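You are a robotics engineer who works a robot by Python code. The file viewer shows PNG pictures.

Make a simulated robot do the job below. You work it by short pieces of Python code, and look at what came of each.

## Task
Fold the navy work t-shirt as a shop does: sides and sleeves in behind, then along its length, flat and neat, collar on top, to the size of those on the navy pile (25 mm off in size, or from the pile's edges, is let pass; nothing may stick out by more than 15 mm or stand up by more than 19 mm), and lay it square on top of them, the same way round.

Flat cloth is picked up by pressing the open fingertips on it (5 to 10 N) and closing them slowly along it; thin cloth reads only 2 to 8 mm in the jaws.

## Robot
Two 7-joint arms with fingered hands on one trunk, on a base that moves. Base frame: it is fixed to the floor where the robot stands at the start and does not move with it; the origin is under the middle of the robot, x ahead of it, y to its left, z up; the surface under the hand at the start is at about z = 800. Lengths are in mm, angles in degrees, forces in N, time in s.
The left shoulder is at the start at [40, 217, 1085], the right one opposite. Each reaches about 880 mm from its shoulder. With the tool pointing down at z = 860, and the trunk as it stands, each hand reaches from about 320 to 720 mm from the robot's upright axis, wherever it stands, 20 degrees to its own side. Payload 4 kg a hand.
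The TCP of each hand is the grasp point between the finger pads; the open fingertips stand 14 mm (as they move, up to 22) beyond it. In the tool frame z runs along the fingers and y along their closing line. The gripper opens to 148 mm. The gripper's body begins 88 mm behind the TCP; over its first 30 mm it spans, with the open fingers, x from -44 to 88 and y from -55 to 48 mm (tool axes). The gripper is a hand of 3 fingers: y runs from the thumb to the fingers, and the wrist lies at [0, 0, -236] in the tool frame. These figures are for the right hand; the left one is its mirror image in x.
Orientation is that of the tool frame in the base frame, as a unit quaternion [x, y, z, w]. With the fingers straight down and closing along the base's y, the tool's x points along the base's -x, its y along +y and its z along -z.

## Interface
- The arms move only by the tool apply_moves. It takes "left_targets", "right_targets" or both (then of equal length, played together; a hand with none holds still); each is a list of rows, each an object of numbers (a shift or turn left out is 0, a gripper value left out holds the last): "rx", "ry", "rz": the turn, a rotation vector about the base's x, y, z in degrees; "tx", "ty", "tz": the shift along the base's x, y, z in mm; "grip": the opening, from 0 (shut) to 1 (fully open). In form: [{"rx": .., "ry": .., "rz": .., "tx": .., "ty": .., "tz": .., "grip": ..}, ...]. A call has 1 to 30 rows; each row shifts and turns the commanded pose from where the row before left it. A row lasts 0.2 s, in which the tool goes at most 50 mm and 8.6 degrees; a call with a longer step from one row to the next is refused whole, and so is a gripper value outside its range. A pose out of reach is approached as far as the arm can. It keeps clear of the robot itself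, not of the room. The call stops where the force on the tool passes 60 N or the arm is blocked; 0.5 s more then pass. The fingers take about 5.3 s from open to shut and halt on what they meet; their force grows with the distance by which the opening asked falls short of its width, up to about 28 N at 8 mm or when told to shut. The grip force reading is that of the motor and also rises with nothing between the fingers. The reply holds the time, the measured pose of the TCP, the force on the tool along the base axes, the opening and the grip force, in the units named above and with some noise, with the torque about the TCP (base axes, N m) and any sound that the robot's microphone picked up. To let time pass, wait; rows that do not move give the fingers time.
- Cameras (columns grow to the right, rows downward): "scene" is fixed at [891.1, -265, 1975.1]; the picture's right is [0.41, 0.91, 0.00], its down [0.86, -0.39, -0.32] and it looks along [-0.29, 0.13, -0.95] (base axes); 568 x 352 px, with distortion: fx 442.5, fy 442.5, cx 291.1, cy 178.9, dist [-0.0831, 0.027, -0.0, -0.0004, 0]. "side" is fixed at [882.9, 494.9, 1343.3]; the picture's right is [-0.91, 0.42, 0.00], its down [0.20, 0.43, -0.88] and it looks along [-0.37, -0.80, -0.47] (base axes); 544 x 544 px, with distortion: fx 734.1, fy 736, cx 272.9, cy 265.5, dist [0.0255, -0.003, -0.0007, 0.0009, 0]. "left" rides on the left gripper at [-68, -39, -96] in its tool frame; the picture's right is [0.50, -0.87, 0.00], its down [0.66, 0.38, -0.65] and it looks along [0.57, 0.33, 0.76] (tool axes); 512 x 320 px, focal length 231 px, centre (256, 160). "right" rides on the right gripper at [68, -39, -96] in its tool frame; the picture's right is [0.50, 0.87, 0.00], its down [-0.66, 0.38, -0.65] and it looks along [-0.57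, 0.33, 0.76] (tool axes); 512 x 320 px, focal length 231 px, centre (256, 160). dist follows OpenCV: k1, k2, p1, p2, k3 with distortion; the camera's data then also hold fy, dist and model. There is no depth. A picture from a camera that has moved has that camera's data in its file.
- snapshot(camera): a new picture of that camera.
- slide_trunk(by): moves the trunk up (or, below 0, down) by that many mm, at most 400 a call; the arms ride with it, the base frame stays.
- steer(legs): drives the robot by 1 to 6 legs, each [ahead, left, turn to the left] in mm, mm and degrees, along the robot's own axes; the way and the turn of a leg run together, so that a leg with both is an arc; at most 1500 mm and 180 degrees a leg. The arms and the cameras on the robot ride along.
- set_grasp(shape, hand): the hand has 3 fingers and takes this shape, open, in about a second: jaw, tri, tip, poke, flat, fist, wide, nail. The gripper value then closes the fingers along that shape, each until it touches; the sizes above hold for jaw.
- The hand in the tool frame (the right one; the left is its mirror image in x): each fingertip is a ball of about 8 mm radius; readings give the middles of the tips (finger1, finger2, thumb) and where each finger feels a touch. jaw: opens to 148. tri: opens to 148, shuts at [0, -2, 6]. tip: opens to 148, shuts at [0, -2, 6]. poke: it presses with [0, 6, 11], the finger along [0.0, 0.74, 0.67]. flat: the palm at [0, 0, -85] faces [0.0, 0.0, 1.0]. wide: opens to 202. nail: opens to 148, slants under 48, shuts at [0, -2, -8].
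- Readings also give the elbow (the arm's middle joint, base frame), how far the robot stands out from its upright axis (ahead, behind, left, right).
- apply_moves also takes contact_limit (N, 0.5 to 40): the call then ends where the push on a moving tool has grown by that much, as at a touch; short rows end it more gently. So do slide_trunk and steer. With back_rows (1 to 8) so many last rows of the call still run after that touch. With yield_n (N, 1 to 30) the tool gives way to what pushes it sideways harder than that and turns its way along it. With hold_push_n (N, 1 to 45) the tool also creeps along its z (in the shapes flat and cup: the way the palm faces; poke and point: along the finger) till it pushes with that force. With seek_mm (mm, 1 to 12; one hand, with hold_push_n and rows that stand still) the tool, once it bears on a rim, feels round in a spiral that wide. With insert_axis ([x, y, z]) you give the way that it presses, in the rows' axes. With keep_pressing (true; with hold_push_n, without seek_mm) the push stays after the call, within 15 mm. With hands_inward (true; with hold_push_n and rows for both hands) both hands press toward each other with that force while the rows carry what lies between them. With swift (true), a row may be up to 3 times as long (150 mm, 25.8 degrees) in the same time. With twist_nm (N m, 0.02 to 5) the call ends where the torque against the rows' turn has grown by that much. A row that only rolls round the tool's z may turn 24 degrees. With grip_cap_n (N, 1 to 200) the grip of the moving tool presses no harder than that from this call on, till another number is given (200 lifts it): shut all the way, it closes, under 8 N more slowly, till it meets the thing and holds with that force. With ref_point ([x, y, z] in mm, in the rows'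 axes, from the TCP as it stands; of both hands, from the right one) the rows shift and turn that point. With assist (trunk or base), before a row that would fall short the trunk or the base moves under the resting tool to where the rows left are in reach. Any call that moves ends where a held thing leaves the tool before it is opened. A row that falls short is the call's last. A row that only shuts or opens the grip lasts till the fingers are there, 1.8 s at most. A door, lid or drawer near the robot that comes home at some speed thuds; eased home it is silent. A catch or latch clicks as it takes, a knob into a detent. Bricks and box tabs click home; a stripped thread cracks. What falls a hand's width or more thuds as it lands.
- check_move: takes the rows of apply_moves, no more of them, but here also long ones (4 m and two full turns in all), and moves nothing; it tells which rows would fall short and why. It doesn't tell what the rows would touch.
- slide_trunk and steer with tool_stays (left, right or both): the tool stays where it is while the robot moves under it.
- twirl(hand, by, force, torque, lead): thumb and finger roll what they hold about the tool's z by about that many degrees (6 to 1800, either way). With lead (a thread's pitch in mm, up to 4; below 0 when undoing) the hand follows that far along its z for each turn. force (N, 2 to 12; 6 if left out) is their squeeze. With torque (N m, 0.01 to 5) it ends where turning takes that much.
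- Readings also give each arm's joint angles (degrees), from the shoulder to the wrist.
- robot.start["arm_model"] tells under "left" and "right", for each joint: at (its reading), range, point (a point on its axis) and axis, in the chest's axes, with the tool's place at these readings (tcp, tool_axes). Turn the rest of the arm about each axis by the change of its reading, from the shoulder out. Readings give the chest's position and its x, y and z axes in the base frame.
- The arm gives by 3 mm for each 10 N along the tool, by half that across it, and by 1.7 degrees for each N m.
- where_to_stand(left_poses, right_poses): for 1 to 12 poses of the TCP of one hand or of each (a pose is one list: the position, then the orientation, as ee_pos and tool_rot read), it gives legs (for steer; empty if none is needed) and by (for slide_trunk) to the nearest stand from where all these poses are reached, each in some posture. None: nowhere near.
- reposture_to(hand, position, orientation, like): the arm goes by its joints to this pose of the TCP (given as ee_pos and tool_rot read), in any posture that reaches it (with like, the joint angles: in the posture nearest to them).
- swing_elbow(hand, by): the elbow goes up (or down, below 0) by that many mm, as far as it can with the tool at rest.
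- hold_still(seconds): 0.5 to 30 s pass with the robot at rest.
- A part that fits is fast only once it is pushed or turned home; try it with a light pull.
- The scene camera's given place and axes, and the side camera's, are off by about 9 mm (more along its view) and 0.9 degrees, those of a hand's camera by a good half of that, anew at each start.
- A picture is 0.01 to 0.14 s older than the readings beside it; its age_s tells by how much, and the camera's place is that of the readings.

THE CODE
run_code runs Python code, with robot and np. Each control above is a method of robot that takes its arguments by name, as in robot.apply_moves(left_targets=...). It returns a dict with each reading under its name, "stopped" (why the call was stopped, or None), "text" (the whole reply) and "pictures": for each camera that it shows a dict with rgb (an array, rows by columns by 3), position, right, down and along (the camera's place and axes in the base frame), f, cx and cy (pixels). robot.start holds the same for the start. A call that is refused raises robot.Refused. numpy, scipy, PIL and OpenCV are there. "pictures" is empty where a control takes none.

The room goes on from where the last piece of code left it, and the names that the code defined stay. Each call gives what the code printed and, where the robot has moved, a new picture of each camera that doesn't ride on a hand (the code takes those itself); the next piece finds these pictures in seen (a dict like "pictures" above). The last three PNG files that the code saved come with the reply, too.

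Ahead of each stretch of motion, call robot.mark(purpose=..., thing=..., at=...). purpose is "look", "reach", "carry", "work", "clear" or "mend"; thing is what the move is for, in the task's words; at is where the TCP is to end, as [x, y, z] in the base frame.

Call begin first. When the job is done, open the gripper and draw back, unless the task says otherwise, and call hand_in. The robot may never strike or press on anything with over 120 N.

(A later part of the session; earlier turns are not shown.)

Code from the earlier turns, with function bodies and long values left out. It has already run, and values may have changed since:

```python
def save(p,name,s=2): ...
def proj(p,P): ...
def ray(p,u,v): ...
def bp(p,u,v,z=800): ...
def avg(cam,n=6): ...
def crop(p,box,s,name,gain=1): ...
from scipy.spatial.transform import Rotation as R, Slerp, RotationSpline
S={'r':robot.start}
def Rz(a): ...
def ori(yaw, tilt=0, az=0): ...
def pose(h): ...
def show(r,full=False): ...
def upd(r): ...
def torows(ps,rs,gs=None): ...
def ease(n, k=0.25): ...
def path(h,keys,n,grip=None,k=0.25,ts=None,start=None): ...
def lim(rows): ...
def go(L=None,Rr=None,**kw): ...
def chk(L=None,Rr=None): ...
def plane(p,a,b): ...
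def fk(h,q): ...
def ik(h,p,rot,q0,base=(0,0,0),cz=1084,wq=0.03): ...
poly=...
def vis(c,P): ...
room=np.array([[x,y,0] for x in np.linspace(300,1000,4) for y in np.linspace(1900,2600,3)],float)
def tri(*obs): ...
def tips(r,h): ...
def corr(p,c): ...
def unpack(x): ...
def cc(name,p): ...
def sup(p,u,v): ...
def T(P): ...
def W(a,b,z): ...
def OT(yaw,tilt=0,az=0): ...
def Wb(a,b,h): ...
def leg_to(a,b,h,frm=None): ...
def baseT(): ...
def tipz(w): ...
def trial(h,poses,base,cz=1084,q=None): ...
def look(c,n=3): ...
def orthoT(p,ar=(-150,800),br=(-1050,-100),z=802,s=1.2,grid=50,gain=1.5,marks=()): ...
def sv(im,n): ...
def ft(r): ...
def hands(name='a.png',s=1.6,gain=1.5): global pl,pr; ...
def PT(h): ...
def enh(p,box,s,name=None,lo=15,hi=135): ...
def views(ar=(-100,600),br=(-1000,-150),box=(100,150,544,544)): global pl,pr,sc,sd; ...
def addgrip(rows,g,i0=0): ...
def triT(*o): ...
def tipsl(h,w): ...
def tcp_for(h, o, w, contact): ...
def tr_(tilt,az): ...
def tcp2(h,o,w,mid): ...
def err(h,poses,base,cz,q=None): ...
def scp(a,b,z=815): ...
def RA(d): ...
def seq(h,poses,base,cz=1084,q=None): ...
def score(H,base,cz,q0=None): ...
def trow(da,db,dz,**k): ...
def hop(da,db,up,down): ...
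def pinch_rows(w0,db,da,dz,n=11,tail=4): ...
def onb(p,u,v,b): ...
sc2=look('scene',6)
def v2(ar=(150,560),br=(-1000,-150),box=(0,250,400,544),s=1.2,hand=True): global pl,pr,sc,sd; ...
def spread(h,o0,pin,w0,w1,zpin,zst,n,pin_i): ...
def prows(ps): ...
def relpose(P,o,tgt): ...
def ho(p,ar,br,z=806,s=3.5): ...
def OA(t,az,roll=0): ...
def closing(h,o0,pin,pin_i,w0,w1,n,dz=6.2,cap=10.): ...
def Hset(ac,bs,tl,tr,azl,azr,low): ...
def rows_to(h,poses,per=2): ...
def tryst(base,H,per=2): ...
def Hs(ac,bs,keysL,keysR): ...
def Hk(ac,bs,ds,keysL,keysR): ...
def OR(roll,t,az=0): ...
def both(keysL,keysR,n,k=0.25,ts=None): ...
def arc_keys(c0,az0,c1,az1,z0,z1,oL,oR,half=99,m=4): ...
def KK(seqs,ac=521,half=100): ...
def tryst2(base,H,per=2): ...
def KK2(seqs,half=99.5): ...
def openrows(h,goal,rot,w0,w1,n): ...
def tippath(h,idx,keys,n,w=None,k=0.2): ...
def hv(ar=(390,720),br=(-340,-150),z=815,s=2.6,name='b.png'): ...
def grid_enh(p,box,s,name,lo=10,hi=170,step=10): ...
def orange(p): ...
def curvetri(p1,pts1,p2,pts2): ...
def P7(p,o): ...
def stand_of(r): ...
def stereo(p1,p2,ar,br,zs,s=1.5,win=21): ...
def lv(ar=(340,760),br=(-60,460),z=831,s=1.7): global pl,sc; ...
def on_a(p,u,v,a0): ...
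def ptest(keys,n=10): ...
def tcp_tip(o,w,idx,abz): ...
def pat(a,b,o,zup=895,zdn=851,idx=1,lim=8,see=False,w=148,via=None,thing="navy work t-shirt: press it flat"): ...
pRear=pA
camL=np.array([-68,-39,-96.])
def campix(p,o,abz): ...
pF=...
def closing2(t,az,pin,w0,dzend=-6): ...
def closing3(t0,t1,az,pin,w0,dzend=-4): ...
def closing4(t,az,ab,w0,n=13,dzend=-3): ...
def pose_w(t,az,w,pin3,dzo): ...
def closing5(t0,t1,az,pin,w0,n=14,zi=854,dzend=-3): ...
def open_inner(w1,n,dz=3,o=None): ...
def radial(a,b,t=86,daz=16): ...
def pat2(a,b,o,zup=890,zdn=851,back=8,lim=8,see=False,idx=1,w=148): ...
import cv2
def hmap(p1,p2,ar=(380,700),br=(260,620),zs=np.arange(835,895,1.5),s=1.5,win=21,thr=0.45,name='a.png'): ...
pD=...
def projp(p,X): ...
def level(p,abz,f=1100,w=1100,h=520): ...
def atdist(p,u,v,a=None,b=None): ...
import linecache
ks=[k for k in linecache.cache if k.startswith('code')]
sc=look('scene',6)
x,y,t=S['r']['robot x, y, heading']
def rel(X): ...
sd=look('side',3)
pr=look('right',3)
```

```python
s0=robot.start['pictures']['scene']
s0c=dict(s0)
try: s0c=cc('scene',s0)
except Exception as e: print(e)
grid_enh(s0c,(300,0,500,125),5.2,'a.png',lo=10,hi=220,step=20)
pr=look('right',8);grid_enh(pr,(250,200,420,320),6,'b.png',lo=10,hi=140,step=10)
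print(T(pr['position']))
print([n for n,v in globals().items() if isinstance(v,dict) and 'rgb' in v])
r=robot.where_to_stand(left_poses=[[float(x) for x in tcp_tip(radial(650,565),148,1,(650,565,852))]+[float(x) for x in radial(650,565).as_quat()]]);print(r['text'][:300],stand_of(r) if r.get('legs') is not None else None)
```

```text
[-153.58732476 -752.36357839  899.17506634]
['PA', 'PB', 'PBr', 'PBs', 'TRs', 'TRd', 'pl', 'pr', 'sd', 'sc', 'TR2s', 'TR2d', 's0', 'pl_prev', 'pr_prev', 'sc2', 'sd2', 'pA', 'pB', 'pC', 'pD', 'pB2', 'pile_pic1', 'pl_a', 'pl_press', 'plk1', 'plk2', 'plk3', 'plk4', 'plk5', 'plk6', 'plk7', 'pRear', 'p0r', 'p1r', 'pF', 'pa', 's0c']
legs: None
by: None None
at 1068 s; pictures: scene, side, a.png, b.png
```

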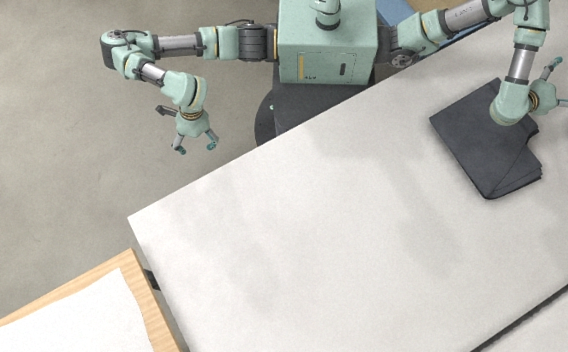

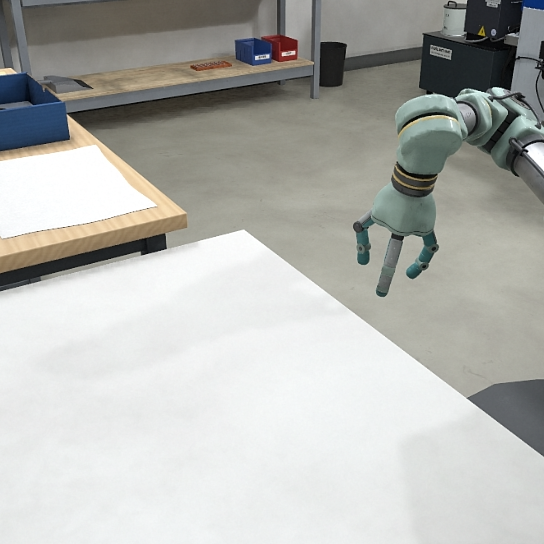

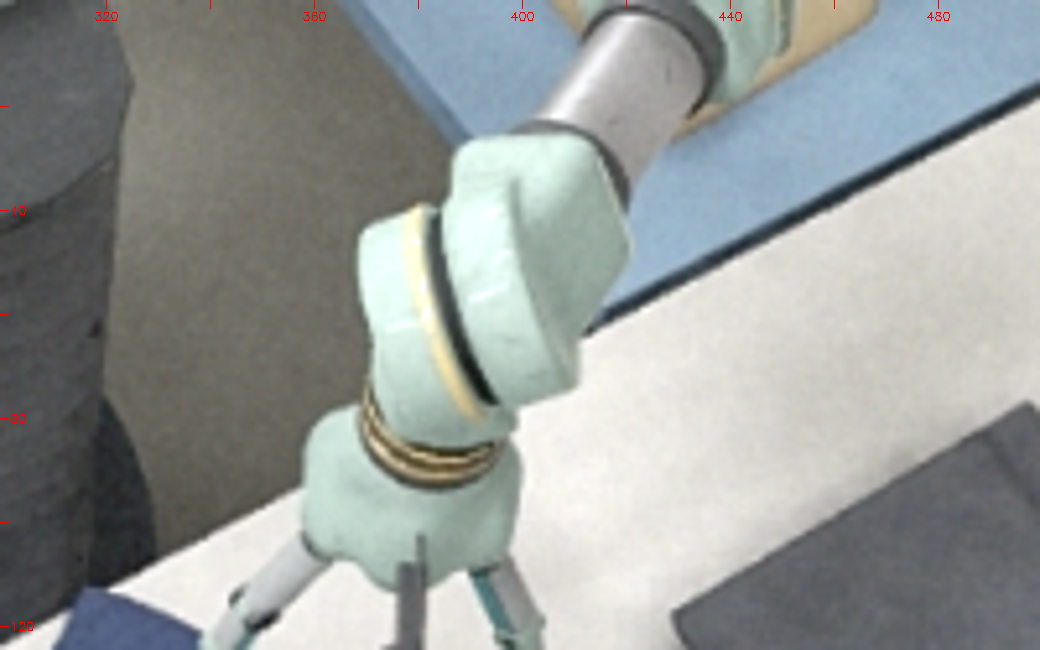

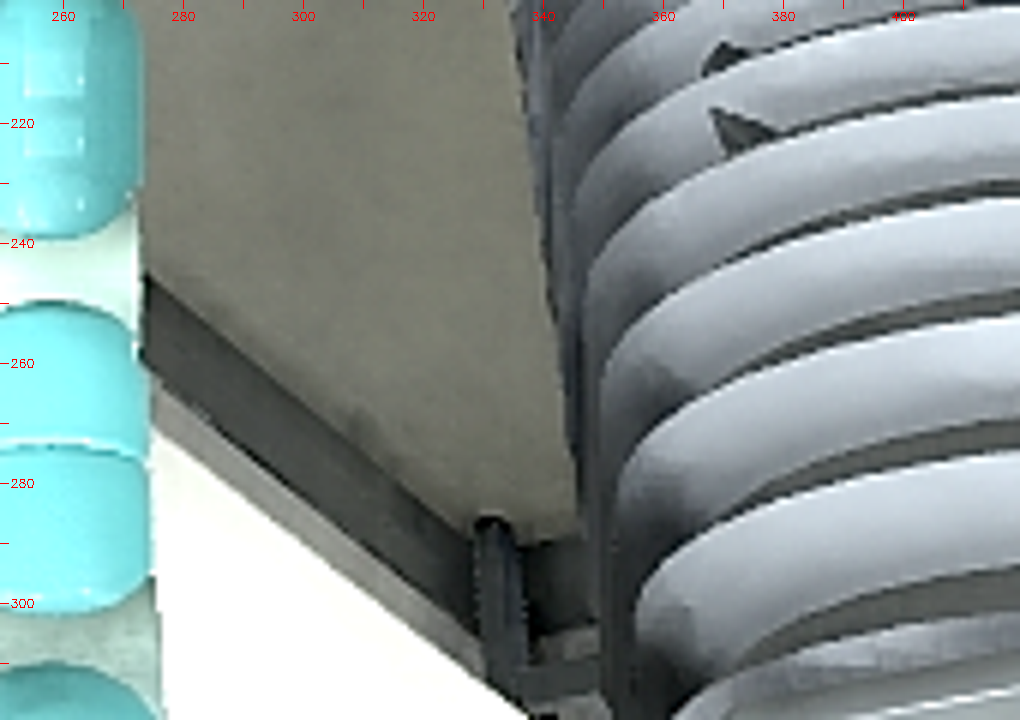

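```python
ims=[]
for n in ['PA','PB','PBs','TRs','TR2s','s0','sc2','sc']:
    p=globals()[n]
    if p['rgb'].shape[1]==568:
        c=np.clip((np.asarray(p['rgb'])[10:100,360:450].astype(float)-10)/200,0,1)**0.8*255
        ims.append(cv2.resize(c.astype(np.uint8),None,fx=3.8,fy=3.8,interpolation=cv2.INTER_CUBIC));print(n)
while len(ims)%3: ims.append(np.zeros_like(ims[0]))
sv(np.vstack([np.hstack(ims[i:i+3]) for i in range(0,len(ims),3)]),'a.png')
```

```text
PBs
TRs
TR2s
s0
sc2
sc
at 1068 s; pictures: a.png
```

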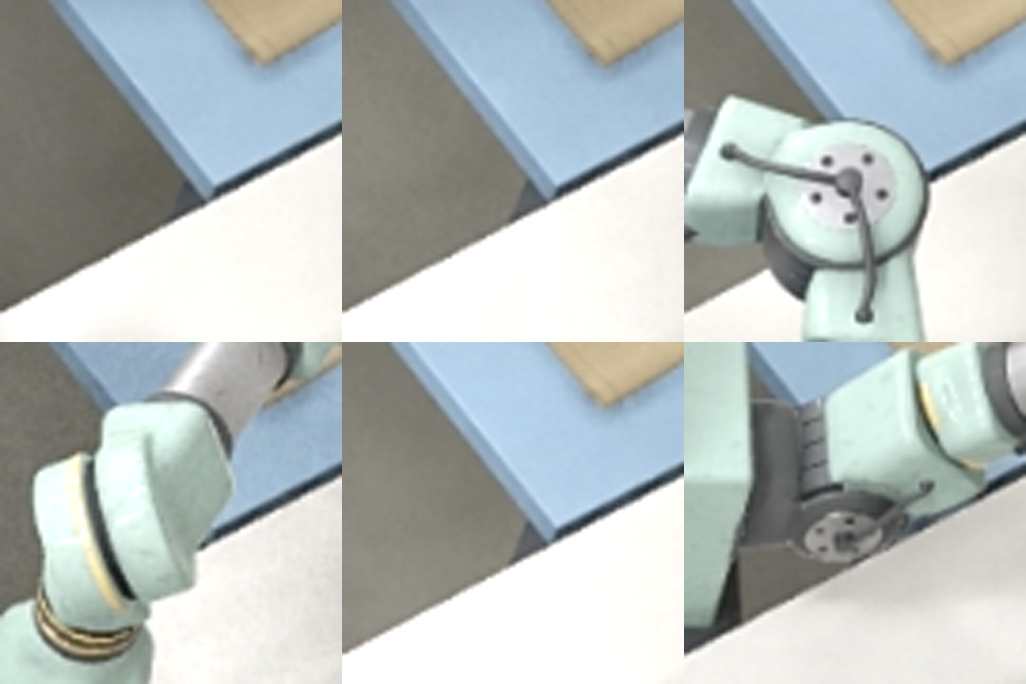

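```python
print('cam',T(sc['position']).round(),'leg edge',[T(bp(sc2,408.7,57.5,z)).round() for z in (800,770,740,720,700)])
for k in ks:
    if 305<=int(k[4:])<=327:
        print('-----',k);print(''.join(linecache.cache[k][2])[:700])
```

```text
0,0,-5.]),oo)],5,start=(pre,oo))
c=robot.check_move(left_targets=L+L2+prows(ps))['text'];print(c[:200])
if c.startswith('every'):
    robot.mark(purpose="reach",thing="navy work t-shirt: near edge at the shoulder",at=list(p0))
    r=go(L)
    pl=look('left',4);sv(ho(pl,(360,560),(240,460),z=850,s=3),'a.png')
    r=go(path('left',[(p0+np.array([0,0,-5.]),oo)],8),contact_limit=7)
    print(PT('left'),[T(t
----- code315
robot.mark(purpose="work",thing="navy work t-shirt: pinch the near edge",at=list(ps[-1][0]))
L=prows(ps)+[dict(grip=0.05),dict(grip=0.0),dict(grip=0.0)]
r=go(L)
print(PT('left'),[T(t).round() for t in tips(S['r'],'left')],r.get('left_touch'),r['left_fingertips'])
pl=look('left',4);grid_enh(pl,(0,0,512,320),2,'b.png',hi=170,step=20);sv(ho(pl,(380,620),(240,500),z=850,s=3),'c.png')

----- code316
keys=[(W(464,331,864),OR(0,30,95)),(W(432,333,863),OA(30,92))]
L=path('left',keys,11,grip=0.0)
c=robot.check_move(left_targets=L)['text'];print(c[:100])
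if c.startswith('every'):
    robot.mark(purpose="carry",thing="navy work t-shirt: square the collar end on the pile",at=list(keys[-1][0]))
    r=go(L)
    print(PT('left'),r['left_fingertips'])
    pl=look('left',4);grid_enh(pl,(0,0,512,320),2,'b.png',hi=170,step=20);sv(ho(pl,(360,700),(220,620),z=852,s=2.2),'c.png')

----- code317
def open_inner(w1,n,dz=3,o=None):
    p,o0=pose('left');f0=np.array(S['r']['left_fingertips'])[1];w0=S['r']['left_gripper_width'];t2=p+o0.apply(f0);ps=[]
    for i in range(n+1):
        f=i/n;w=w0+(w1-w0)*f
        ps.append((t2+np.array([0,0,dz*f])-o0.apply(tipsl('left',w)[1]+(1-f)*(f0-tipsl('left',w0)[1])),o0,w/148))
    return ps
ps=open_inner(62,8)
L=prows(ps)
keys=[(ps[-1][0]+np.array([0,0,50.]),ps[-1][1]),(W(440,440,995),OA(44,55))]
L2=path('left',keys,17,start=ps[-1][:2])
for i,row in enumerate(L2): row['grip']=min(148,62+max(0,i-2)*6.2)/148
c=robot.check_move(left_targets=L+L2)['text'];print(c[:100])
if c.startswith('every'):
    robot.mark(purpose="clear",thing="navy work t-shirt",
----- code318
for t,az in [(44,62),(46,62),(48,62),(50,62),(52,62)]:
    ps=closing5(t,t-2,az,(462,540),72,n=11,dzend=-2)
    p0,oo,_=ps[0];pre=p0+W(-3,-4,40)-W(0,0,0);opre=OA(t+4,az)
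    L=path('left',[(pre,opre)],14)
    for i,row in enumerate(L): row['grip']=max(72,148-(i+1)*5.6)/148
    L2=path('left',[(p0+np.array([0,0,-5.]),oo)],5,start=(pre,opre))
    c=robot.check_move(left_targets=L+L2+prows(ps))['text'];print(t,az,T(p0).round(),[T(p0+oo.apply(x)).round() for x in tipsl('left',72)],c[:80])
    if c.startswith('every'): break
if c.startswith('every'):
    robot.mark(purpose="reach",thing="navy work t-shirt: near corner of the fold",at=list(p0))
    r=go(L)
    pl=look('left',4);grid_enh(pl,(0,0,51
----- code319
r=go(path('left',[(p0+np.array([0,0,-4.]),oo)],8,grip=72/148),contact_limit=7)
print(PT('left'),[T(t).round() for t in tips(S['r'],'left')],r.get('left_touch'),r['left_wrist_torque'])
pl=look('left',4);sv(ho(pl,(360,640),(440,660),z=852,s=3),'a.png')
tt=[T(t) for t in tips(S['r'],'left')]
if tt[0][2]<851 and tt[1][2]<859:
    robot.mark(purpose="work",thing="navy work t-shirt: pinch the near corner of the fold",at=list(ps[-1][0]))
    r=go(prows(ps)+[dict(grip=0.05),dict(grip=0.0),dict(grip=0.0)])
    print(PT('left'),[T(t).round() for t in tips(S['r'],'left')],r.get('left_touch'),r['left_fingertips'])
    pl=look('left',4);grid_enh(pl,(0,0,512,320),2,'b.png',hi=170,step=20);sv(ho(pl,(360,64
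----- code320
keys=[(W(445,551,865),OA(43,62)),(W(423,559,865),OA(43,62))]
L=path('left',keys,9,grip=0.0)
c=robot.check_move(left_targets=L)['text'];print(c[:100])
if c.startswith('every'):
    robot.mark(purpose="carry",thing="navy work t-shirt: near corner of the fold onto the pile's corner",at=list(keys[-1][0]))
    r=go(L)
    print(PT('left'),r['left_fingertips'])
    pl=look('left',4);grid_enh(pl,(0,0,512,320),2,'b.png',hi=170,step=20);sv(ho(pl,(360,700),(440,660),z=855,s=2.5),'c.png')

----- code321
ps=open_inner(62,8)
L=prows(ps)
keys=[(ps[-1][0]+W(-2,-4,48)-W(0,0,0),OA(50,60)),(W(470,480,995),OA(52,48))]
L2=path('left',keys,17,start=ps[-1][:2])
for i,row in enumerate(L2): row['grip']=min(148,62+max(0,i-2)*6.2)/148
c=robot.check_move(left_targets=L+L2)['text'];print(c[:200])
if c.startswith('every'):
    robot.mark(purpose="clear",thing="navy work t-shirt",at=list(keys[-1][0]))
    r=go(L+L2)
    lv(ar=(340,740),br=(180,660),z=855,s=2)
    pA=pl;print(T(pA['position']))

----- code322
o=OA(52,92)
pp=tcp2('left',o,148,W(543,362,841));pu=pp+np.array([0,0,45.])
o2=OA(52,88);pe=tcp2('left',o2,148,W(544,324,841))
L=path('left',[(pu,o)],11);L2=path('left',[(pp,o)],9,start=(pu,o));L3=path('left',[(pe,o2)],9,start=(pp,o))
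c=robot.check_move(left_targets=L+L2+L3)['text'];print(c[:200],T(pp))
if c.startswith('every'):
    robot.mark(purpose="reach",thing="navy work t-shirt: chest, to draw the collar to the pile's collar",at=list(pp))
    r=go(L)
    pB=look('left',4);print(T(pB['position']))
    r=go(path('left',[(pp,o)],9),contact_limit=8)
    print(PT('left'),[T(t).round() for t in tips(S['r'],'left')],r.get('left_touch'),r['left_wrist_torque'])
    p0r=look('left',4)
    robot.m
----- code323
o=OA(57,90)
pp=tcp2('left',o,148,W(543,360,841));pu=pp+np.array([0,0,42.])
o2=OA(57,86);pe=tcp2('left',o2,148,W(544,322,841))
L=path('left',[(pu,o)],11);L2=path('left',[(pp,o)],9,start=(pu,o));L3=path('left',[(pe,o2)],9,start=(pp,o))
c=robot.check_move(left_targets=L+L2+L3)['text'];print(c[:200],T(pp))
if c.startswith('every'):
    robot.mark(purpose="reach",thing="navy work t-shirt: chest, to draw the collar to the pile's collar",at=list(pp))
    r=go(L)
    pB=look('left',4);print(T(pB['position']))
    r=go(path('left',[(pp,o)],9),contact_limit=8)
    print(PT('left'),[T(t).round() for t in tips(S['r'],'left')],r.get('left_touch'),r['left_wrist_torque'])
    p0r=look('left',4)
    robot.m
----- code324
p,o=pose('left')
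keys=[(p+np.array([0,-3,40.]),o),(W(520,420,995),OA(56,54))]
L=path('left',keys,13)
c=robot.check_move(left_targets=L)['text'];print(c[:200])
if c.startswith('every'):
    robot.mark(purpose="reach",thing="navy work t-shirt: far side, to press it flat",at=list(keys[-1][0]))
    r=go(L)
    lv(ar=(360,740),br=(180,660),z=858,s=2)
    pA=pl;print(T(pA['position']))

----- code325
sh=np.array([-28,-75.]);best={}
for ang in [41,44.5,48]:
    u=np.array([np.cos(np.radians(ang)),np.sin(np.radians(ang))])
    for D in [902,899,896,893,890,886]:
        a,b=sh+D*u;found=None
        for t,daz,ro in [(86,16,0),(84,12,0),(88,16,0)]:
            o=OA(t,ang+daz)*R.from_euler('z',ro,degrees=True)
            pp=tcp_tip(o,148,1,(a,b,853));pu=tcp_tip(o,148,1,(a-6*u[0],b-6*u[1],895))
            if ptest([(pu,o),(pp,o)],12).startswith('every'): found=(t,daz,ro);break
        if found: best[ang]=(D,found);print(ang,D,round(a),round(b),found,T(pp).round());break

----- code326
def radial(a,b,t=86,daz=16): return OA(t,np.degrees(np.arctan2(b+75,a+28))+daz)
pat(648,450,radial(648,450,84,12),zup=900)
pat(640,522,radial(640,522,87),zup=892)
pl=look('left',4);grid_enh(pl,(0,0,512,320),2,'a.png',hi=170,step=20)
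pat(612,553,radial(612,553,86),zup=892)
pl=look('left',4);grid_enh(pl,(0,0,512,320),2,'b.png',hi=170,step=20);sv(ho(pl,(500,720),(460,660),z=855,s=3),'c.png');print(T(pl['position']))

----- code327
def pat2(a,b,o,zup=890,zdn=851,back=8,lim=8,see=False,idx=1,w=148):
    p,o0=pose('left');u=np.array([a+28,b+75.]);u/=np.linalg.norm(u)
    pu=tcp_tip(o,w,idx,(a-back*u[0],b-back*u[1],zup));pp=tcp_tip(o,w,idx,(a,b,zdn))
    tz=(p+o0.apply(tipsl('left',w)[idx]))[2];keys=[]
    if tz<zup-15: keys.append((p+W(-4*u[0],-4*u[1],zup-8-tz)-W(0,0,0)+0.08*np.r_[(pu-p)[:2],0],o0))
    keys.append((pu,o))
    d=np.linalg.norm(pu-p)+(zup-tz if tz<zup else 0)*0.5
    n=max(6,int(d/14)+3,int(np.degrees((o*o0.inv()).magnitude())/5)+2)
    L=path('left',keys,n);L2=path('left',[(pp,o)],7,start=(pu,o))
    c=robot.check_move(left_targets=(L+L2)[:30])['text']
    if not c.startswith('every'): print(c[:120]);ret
at 1068 s; pictures: none, as the robot has not moved
```

```python
import re
print('cam',T(sc['position']).round(),'leg edge',[T(bp(sc2,408.7,57.5,z)).round().tolist() for z in (800,770,740,720,700)])
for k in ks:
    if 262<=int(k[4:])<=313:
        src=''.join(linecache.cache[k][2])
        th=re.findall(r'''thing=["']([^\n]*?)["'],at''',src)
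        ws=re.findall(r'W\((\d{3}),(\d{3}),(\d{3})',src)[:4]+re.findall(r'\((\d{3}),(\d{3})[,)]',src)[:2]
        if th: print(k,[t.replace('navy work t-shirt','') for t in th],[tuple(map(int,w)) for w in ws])
for n in ['pRear','pF']:
    print(n,T(globals()[n]['position']).round())
out,vc=level(pD,(640,560,862),f=3500,w=1000,h=400);sv(out,'a.png')
out,vc=level(pF,(655,520,855),f=1200,w=1000,h=500);sv(out,'b.png')
out,vc=level(pRear,(655,520,855),f=900,w=1000,h=500);sv(out,'c.png')
```

```text
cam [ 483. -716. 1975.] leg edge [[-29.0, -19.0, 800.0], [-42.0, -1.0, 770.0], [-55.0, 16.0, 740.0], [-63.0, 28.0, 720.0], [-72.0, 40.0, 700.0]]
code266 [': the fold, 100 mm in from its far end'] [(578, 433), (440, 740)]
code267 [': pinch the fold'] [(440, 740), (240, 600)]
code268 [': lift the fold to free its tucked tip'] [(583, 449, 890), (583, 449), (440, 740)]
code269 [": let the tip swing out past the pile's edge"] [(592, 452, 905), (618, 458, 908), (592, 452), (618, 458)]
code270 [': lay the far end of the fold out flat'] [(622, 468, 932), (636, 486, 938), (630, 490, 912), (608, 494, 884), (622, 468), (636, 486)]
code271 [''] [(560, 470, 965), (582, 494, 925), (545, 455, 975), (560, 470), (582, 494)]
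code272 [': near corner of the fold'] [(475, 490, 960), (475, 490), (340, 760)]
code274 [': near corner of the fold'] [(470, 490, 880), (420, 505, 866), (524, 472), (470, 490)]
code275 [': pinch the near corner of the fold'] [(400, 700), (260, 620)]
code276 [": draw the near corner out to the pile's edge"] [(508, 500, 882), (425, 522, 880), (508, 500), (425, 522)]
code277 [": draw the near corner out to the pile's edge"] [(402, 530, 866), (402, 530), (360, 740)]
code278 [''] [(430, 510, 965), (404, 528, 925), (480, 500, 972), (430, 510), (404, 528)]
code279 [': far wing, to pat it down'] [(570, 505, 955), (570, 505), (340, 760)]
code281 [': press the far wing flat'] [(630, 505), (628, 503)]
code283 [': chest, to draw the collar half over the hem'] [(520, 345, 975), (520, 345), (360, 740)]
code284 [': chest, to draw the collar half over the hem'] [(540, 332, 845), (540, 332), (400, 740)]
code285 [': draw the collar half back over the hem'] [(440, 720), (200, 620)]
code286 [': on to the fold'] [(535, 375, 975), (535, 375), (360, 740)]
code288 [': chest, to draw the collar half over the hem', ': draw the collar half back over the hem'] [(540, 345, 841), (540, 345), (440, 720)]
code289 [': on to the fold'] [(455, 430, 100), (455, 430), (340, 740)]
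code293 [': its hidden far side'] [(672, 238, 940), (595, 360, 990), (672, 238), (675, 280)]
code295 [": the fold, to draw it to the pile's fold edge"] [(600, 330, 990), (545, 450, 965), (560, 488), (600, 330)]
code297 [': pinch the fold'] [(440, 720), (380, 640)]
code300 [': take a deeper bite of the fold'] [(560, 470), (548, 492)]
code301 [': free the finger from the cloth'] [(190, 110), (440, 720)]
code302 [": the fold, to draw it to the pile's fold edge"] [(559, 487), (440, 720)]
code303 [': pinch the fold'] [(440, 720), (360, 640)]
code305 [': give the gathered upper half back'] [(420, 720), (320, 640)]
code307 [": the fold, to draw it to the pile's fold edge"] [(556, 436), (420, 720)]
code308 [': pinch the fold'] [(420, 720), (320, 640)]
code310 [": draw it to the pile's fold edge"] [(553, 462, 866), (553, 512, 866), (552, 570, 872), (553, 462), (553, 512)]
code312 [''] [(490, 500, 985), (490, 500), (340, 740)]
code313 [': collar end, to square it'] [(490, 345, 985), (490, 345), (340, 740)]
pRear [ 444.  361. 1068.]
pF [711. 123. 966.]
at 1068 s; pictures: a.png, b.png, c.png
```

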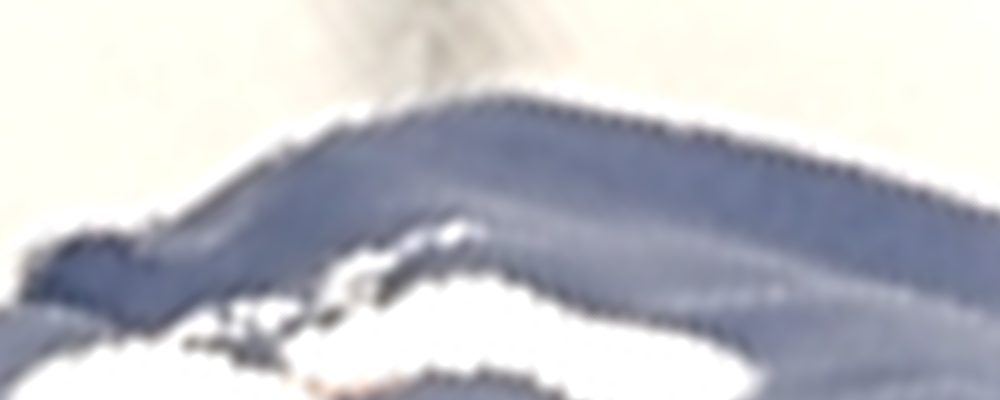

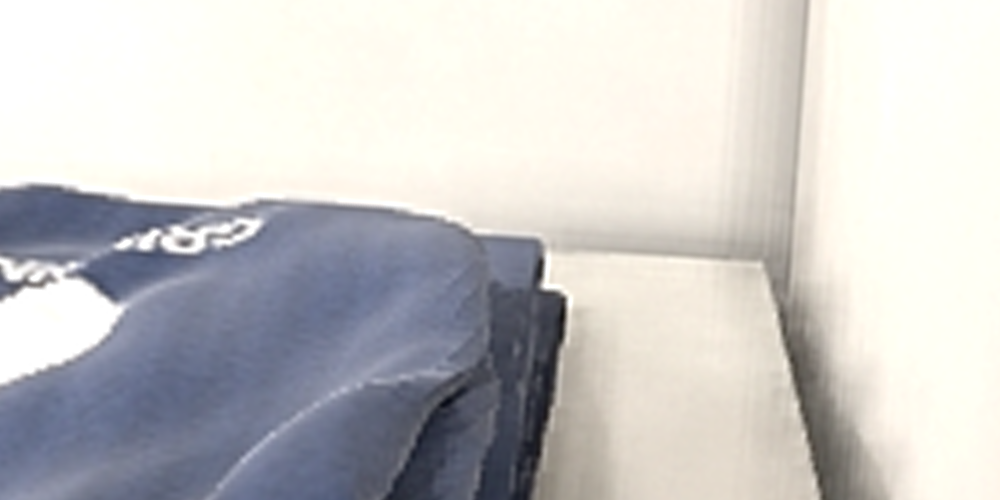

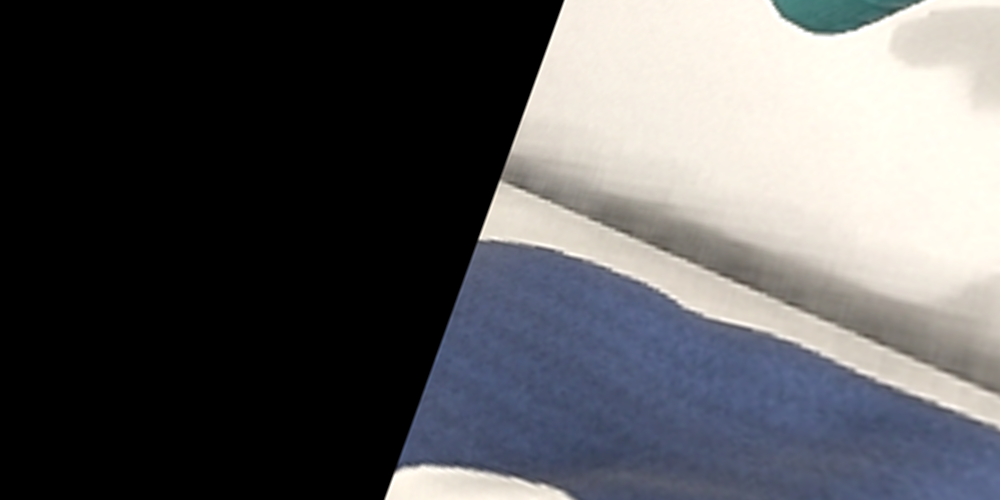

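```python
def clear_check(L,w=148):
    pp,oo=pose('left');pp=pp.copy();worst=999
    extra=[np.array(v,float) for v in [(-44,48,-88),(44,48,-88),(-88,-55,-100),(0,40,-236),(-35,0,-236)]]
    for row in L:
        pp=pp+np.array([row.get('tx',0),row.get('ty',0),row.get('tz',0)]);oo=R.from_rotvec(np.radians([row.get('rx',0),row.get('ry',0),row.get('rz',0)]))*oo
        for x in list(tipsl('left',w))+extra:
            q=T(pp+oo.apply(x))
            if 375<q[0] and 230<q[1]<620: worst=min(worst,q[2])
    return worst
oV=radial(520,572,80,8);pV=tcp_tip(oV,148,1,(515,565,897))
p,o0=pose('left')
keys=[(W(365,300,990),Slerp([0,1],R.concatenate([o0,oV]))(0.55)),(W(440,520,975),Slerp([0,1],R.concatenate([o0,oV]))(0.92)),(pV,oV)]
L=path('left',keys,24)
tx=robot.check_move(left_targets=L)['text'];print(tx[:120],clear_check(L),T(pV),[T(pV+oV.apply(x)).round() for x in tipsl('left',148)],T(pV+oV.apply(camL)))
if tx.startswith('every') and clear_check(L)>880:
    robot.mark(purpose="reach",thing="navy work t-shirt: the fold, to stroke out its pleat",at=list(pV))
    go(L)
    pV0=look('left',6);out,vc=level(pV0,(620,565,860),f=900,w=1000,h=600);sv(out,'a.png')
    sv(ho(pV0,(420,720),(460,660),z=860,s=3),'c.png');print(T(pV0['position']))
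```

```text
every row is in reach
left fingertips at the last pose, as now bent (base frame): [[674.0, 1078.0, 896.0], [801.0, 1014. 896.9999999999999 [455.59884122 603.93163679 938.41900694] [array([395., 641., 897.]), array([515., 565., 897.]), array([ 466.,  621., 1018.])] [351.24503769 566.01425779 993.49673436]
t 1073.4 stopped None
  left [738.4, 1048.3, 937.2] zyx [153.4   0.3 -80.2] F [-1.7, 0.1, -0.1] w 147.8 gf 0.1 elb [423.0, 658.0, 1013.0]
  right [313.8, -324.2, 812.3] zyx [ 20.5   0.1 -12.1] F [-1.5, -0.4, 3.1] w 69.6 gf 0.1 elb [55.0, -408.0, 983.0]
  base [185.6, 149.7, -26.5] chest [187.9, 152.5, 892.2] out [380.0, 280.0, 1080.0, 630.0]
[351.08448273 571.44207126 992.78253178]
at 1073 s; pictures: scene, side, a.png, c.png
```

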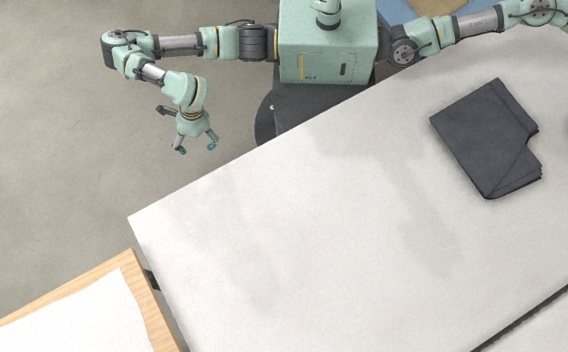

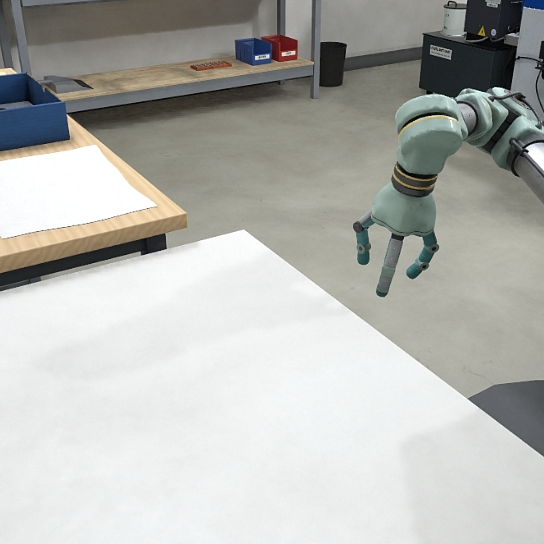

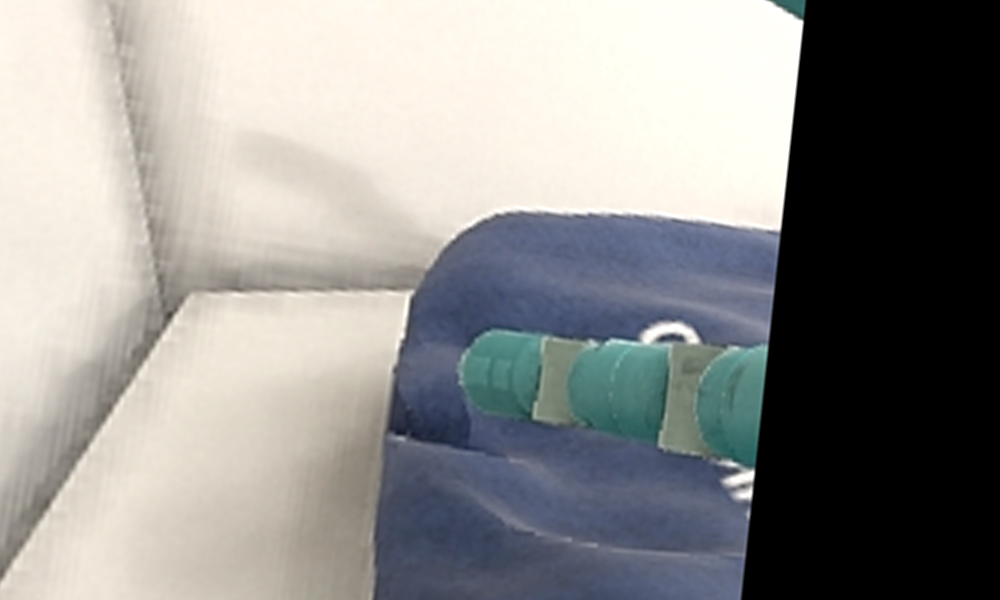

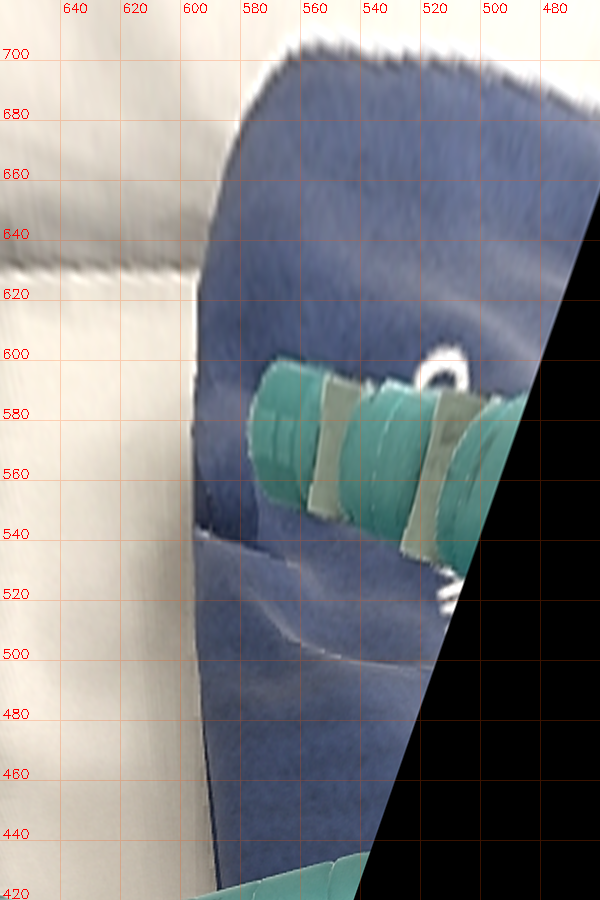

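```python
o1=radial(574,573,85,15);o2=radial(594,571,86,16)
pu=tcp_tip(o1,148,1,(568,568,893));p1=tcp_tip(o1,148,1,(574,573,849));p2=tcp_tip(o2,148,1,(595,571,849))
L=path('left',[(pu,o1)],6);L1=path('left',[(p1,o1)],7,start=(pu,o1));L2=path('left',[(p2,o2)],7,start=(p1,o1))
tx=robot.check_move(left_targets=L+L1+L2)['text'];print(tx[:150])
if tx.startswith('every'):
    robot.mark(purpose="work",thing="navy work t-shirt: stroke the pleat out of the fold",at=list(p2))
    go(L);pH0=look('left',4)
    go(path('left',[(p1,o1)],7),contact_limit=8);print([T(t).round() for t in tips(S['r'],'left')],S['r'].get('left_touch'))
    pP0=look('left',4)
    go(path('left',[(p2,o2)],7));print([T(t).round() for t in tips(S['r'],'left')],S['r'].get('left_touch'))
    pP1=look('left',4)
    for q,n in [(pH0,'a.png'),(pP0,'b.png'),(pP1,'c.png')]:
        out,vc=level(q,(630,570,860),f=600,w=900,h=500);sv(out,n);print(T(q['position']).round())
```

```text
every row is in reach
left fingertips at the last pose, as now bent (base frame): [[747.0, 1080.0, 850.0], [879.0, 1026.0, 849.0], [817.0, 1061.0, 972
t 1076.0 stopped None
  left [786.4, 1044.7, 935.2] zyx [157.5  -0.2 -84.8] F [-1.6, -0.6, -0.4] w 147.8 gf 0.0 elb [486.0, 643.0, 979.0]
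  right [313.7, -324.2, 812.3] zyx [ 20.5   0.1 -12.1] F [-1.5, 0.0, 3.2] w 69.6 gf 0.0 elb [55.0, -408.0, 983.0]
  base [185.6, 149.7, -26.5] chest [188.1, 152.4, 892.4] out [380.0, 280.0, 1090.0, 630.0]
t 1078.7 stopped None
  left [791.8, 1051.4, 892.0] zyx [ 1.575e+02  1.000e-01 -8.470e+01] F [-0.4, -0.7, 3.0] w 147.2 gf 0.0 elb [508.0, 636.0, 954.0]
  right [313.6, -324.4, 812.2] zyx [ 20.5   0.1 -12.1] F [-1.3, 0.6, 4.0] w 69.6 gf 0.2 elb [55.0, -408.0, 983.0]
  base [185.6, 149.7, -26.5] chest [187.8, 152.0, 892.5] out [380.0, 280.0, 1100.0, 630.0]
[array([448., 638., 850.]), array([573., 573., 853.]), array([517., 616., 973.])] [[-35.9, 25.5, 15.2], None, None]
t 1080.6 stopped None
  left [810.3, 1051.0, 890.9] zyx [157.7   0.4 -86. ] F [-3.7, 0.9, 5.6] w 147.5 gf 0.0 elb [545.0, 616.0, 903.0]
  right [313.3, -324.6, 812.3] zyx [ 20.5  -0.  -12.1] F [-0.8, -0.2, 3.3] w 69.6 gf 0.1 elb [55.0, -407.0, 983.0]
  base [185.6, 149.8, -26.5] chest [187.3, 151.8, 889.7] out [380.0, 280.0, 1100.0, 630.0]
[array([466., 636., 849.]), array([592., 573., 852.]), array([534., 612., 973.])] [[-35.9, 25.5, 15.2], None, None]
[399. 551. 984.]
[405. 558. 941.]
[423. 554. 937.]
at 1081 s; pictures: scene, side, a.png, b.png, c.png
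```

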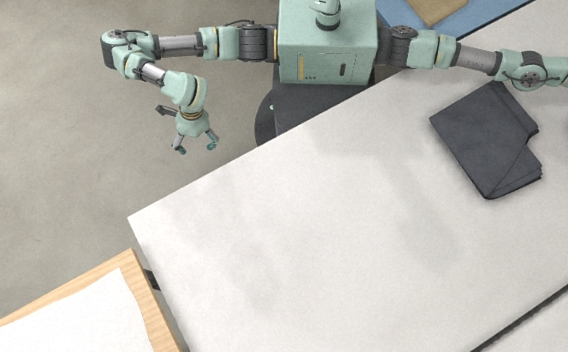

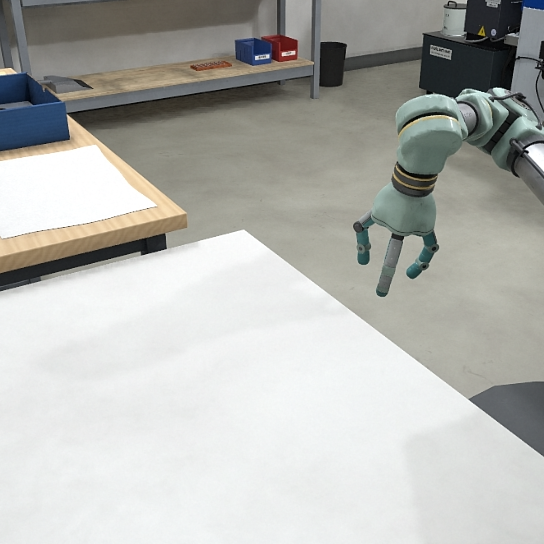

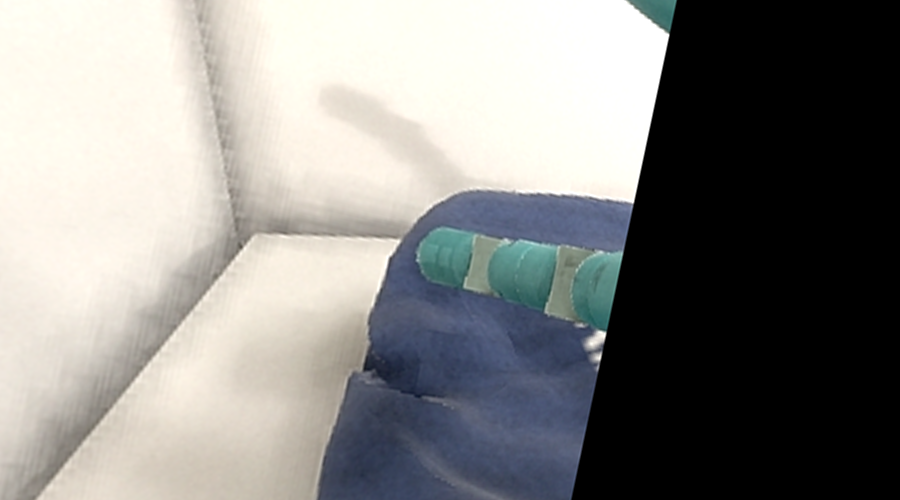

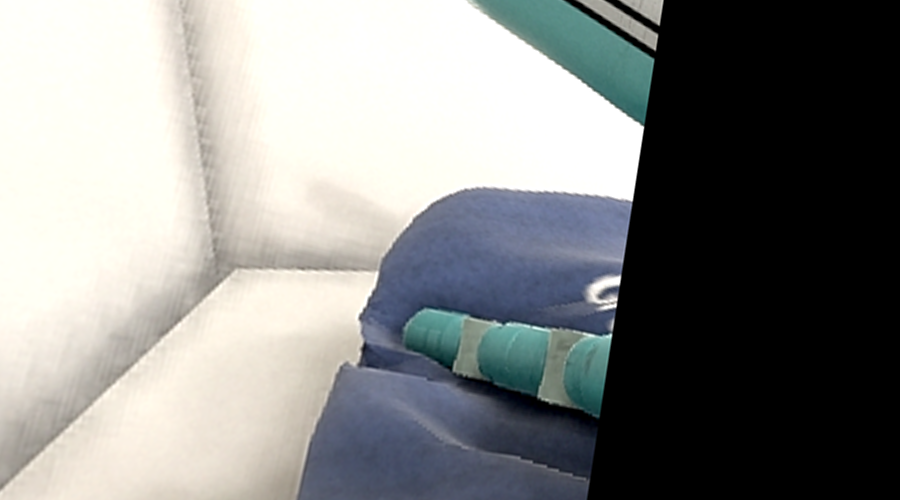

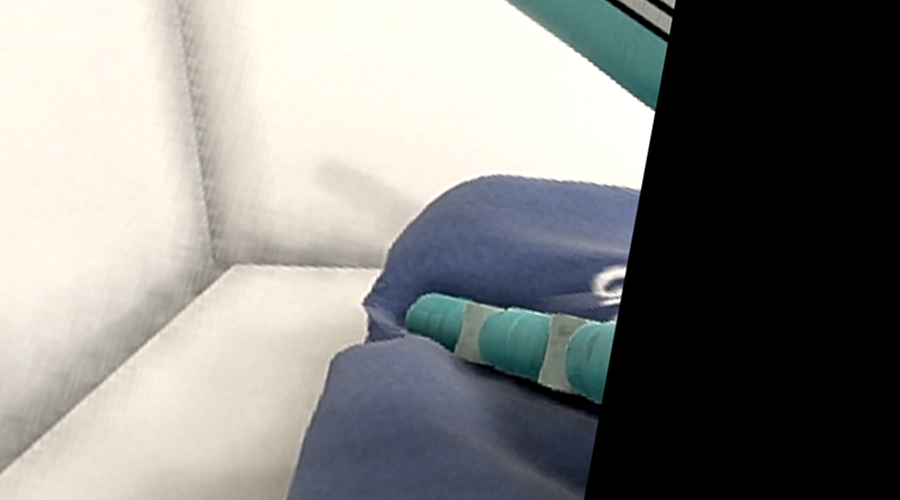

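```python
sv(np.hstack([ho(q,(400,760),(470,640),z=858,s=2.4) for q in (pH0,pP0,pP1)]),'a.png')
def prof(q,a0):
    # far silhouette of the corner, laid on the plane a=a0
    bs=np.arange(500,605,5.);out=[]
    for b in bs:
        zs=np.arange(905,835,-0.5);X=np.array([W(a0,b,z) for z in zs]);uv=projp(q,X).astype(np.float32)
        g=cv2.remap(np.asarray(q['rgb'],np.float32).mean(2),uv[None,:,0],uv[None,:,1],cv2.INTER_LINEAR)[0]
        i=np.argmax(g<0.5*(g[:5].mean()+70)) if (g<130).any() else -1
        out.append(int(round(zs[i])) if i>0 else 0)
    return out
print(np.arange(500,605,5).tolist())
for n,q in [('V0',pV0),('H0',pH0),('P0',pP0),('P1',pP1)]: print(n,prof(q,655))
print('P1@674',prof(pP1,674))
grid_enh(pP1,(0,0,512,320),2,'b.png',hi=170,step=20)
```

```text
[500, 505, 510, 515, 520, 525, 530, 535, 540, 545, 550, 555, 560, 565, 570, 575, 580, 585, 590, 595, 600]
V0 [874, 875, 876, 876, 876, 877, 877, 876, 877, 877, 878, 878, 878, 877, 876, 872, 869, 864, 858, 858, 858]
H0 [876, 876, 877, 877, 878, 878, 878, 878, 878, 878, 878, 878, 878, 878, 876, 872, 870, 864, 859, 858, 860]
P0 [875, 876, 876, 877, 877, 878, 878, 878, 878, 878, 879, 880, 880, 879, 876, 874, 872, 868, 862, 856, 850]
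P1 [878, 878, 879, 880, 880, 880, 880, 881, 882, 882, 882, 882, 882, 880, 878, 874, 870, 866, 860, 854, 848]
P1@674 [874, 874, 874, 876, 876, 876, 876, 876, 877, 878, 878, 878, 878, 876, 874, 870, 867, 862, 857, 852, 844]
at 1081 s; pictures: a.png, b.png
```

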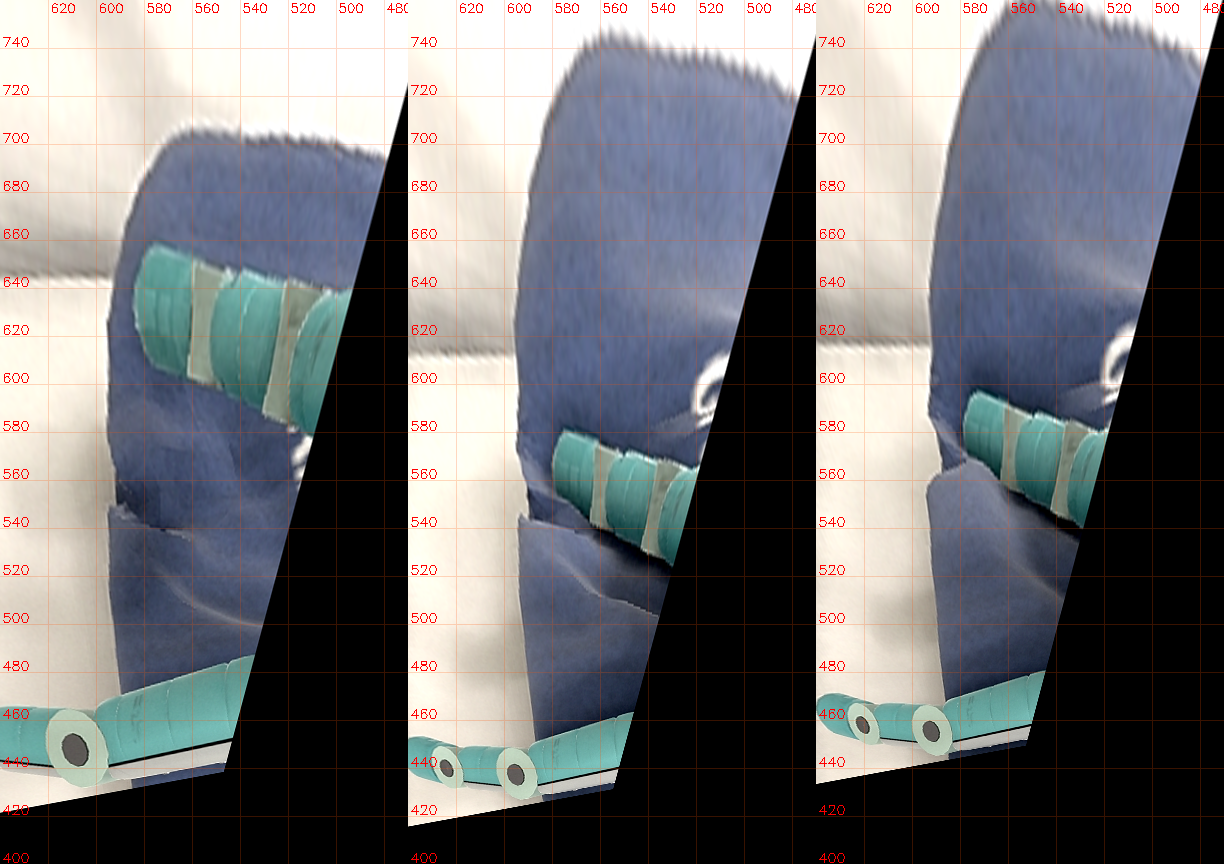

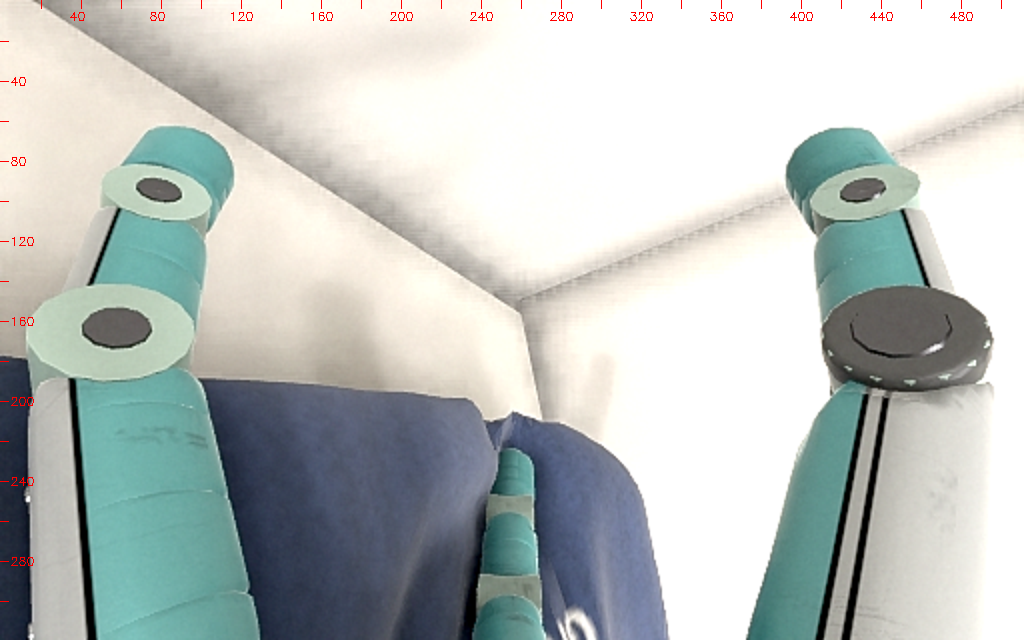

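```python
o3=o2
p3=tcp_tip(o3,148,1,(570,553,849.5))
L=path('left',[(p3,o3)],9)
tx=robot.check_move(left_targets=L)['text'];print(tx[:60])
if tx.startswith('every'):
    robot.mark(purpose="work",thing="navy work t-shirt: draw the fold's far corner into reach",at=list(p3))
    go(L);print([T(t).round() for t in tips(S['r'],'left')])
    pP2=look('left',4)
    sv(np.hstack([ho(q,(400,760),(470,640),z=858,s=2.4) for q in (pP1,pP2)]),'a.png')
    out,vc=level(pP2,(610,550,860),f=600,w=900,h=500);sv(out,'c.png')
    print(np.arange(500,605,5).tolist());print(prof(pP2,650))
```

```text
every row is in reach
left fingertips at the last pose, as n
t 1083.9 stopped None
  left [792.7, 1032.4, 892.9] zyx [157.9   0.5 -86.3] F [3.1, 2.0, 5.0] w 146.8 gf 0.0 elb [514.0, 623.0, 988.0]
  right [313.7, -324.4, 812.2] zyx [ 20.5   0.1 -12.1] F [-1.4, -0.2, 3.6] w 69.6 gf 0.1 elb [55.0, -408.0, 982.1]
  base [185.6, 149.7, -26.5] chest [188.1, 151.9, 892.2] out [380.0, 280.0, 1080.0, 630.0]
[array([449., 620., 851.]), array([574., 553., 851.]), array([514., 595., 975.])]
[500, 505, 510, 515, 520, 525, 530, 535, 540, 545, 550, 555, 560, 565, 570, 575, 580, 585, 590, 595, 600]
[880, 880, 881, 882, 882, 882, 882, 883, 884, 884, 884, 884, 884, 882, 880, 877, 872, 866, 859, 848, 849]
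at 1084 s; pictures: scene, side, a.png, c.png
```

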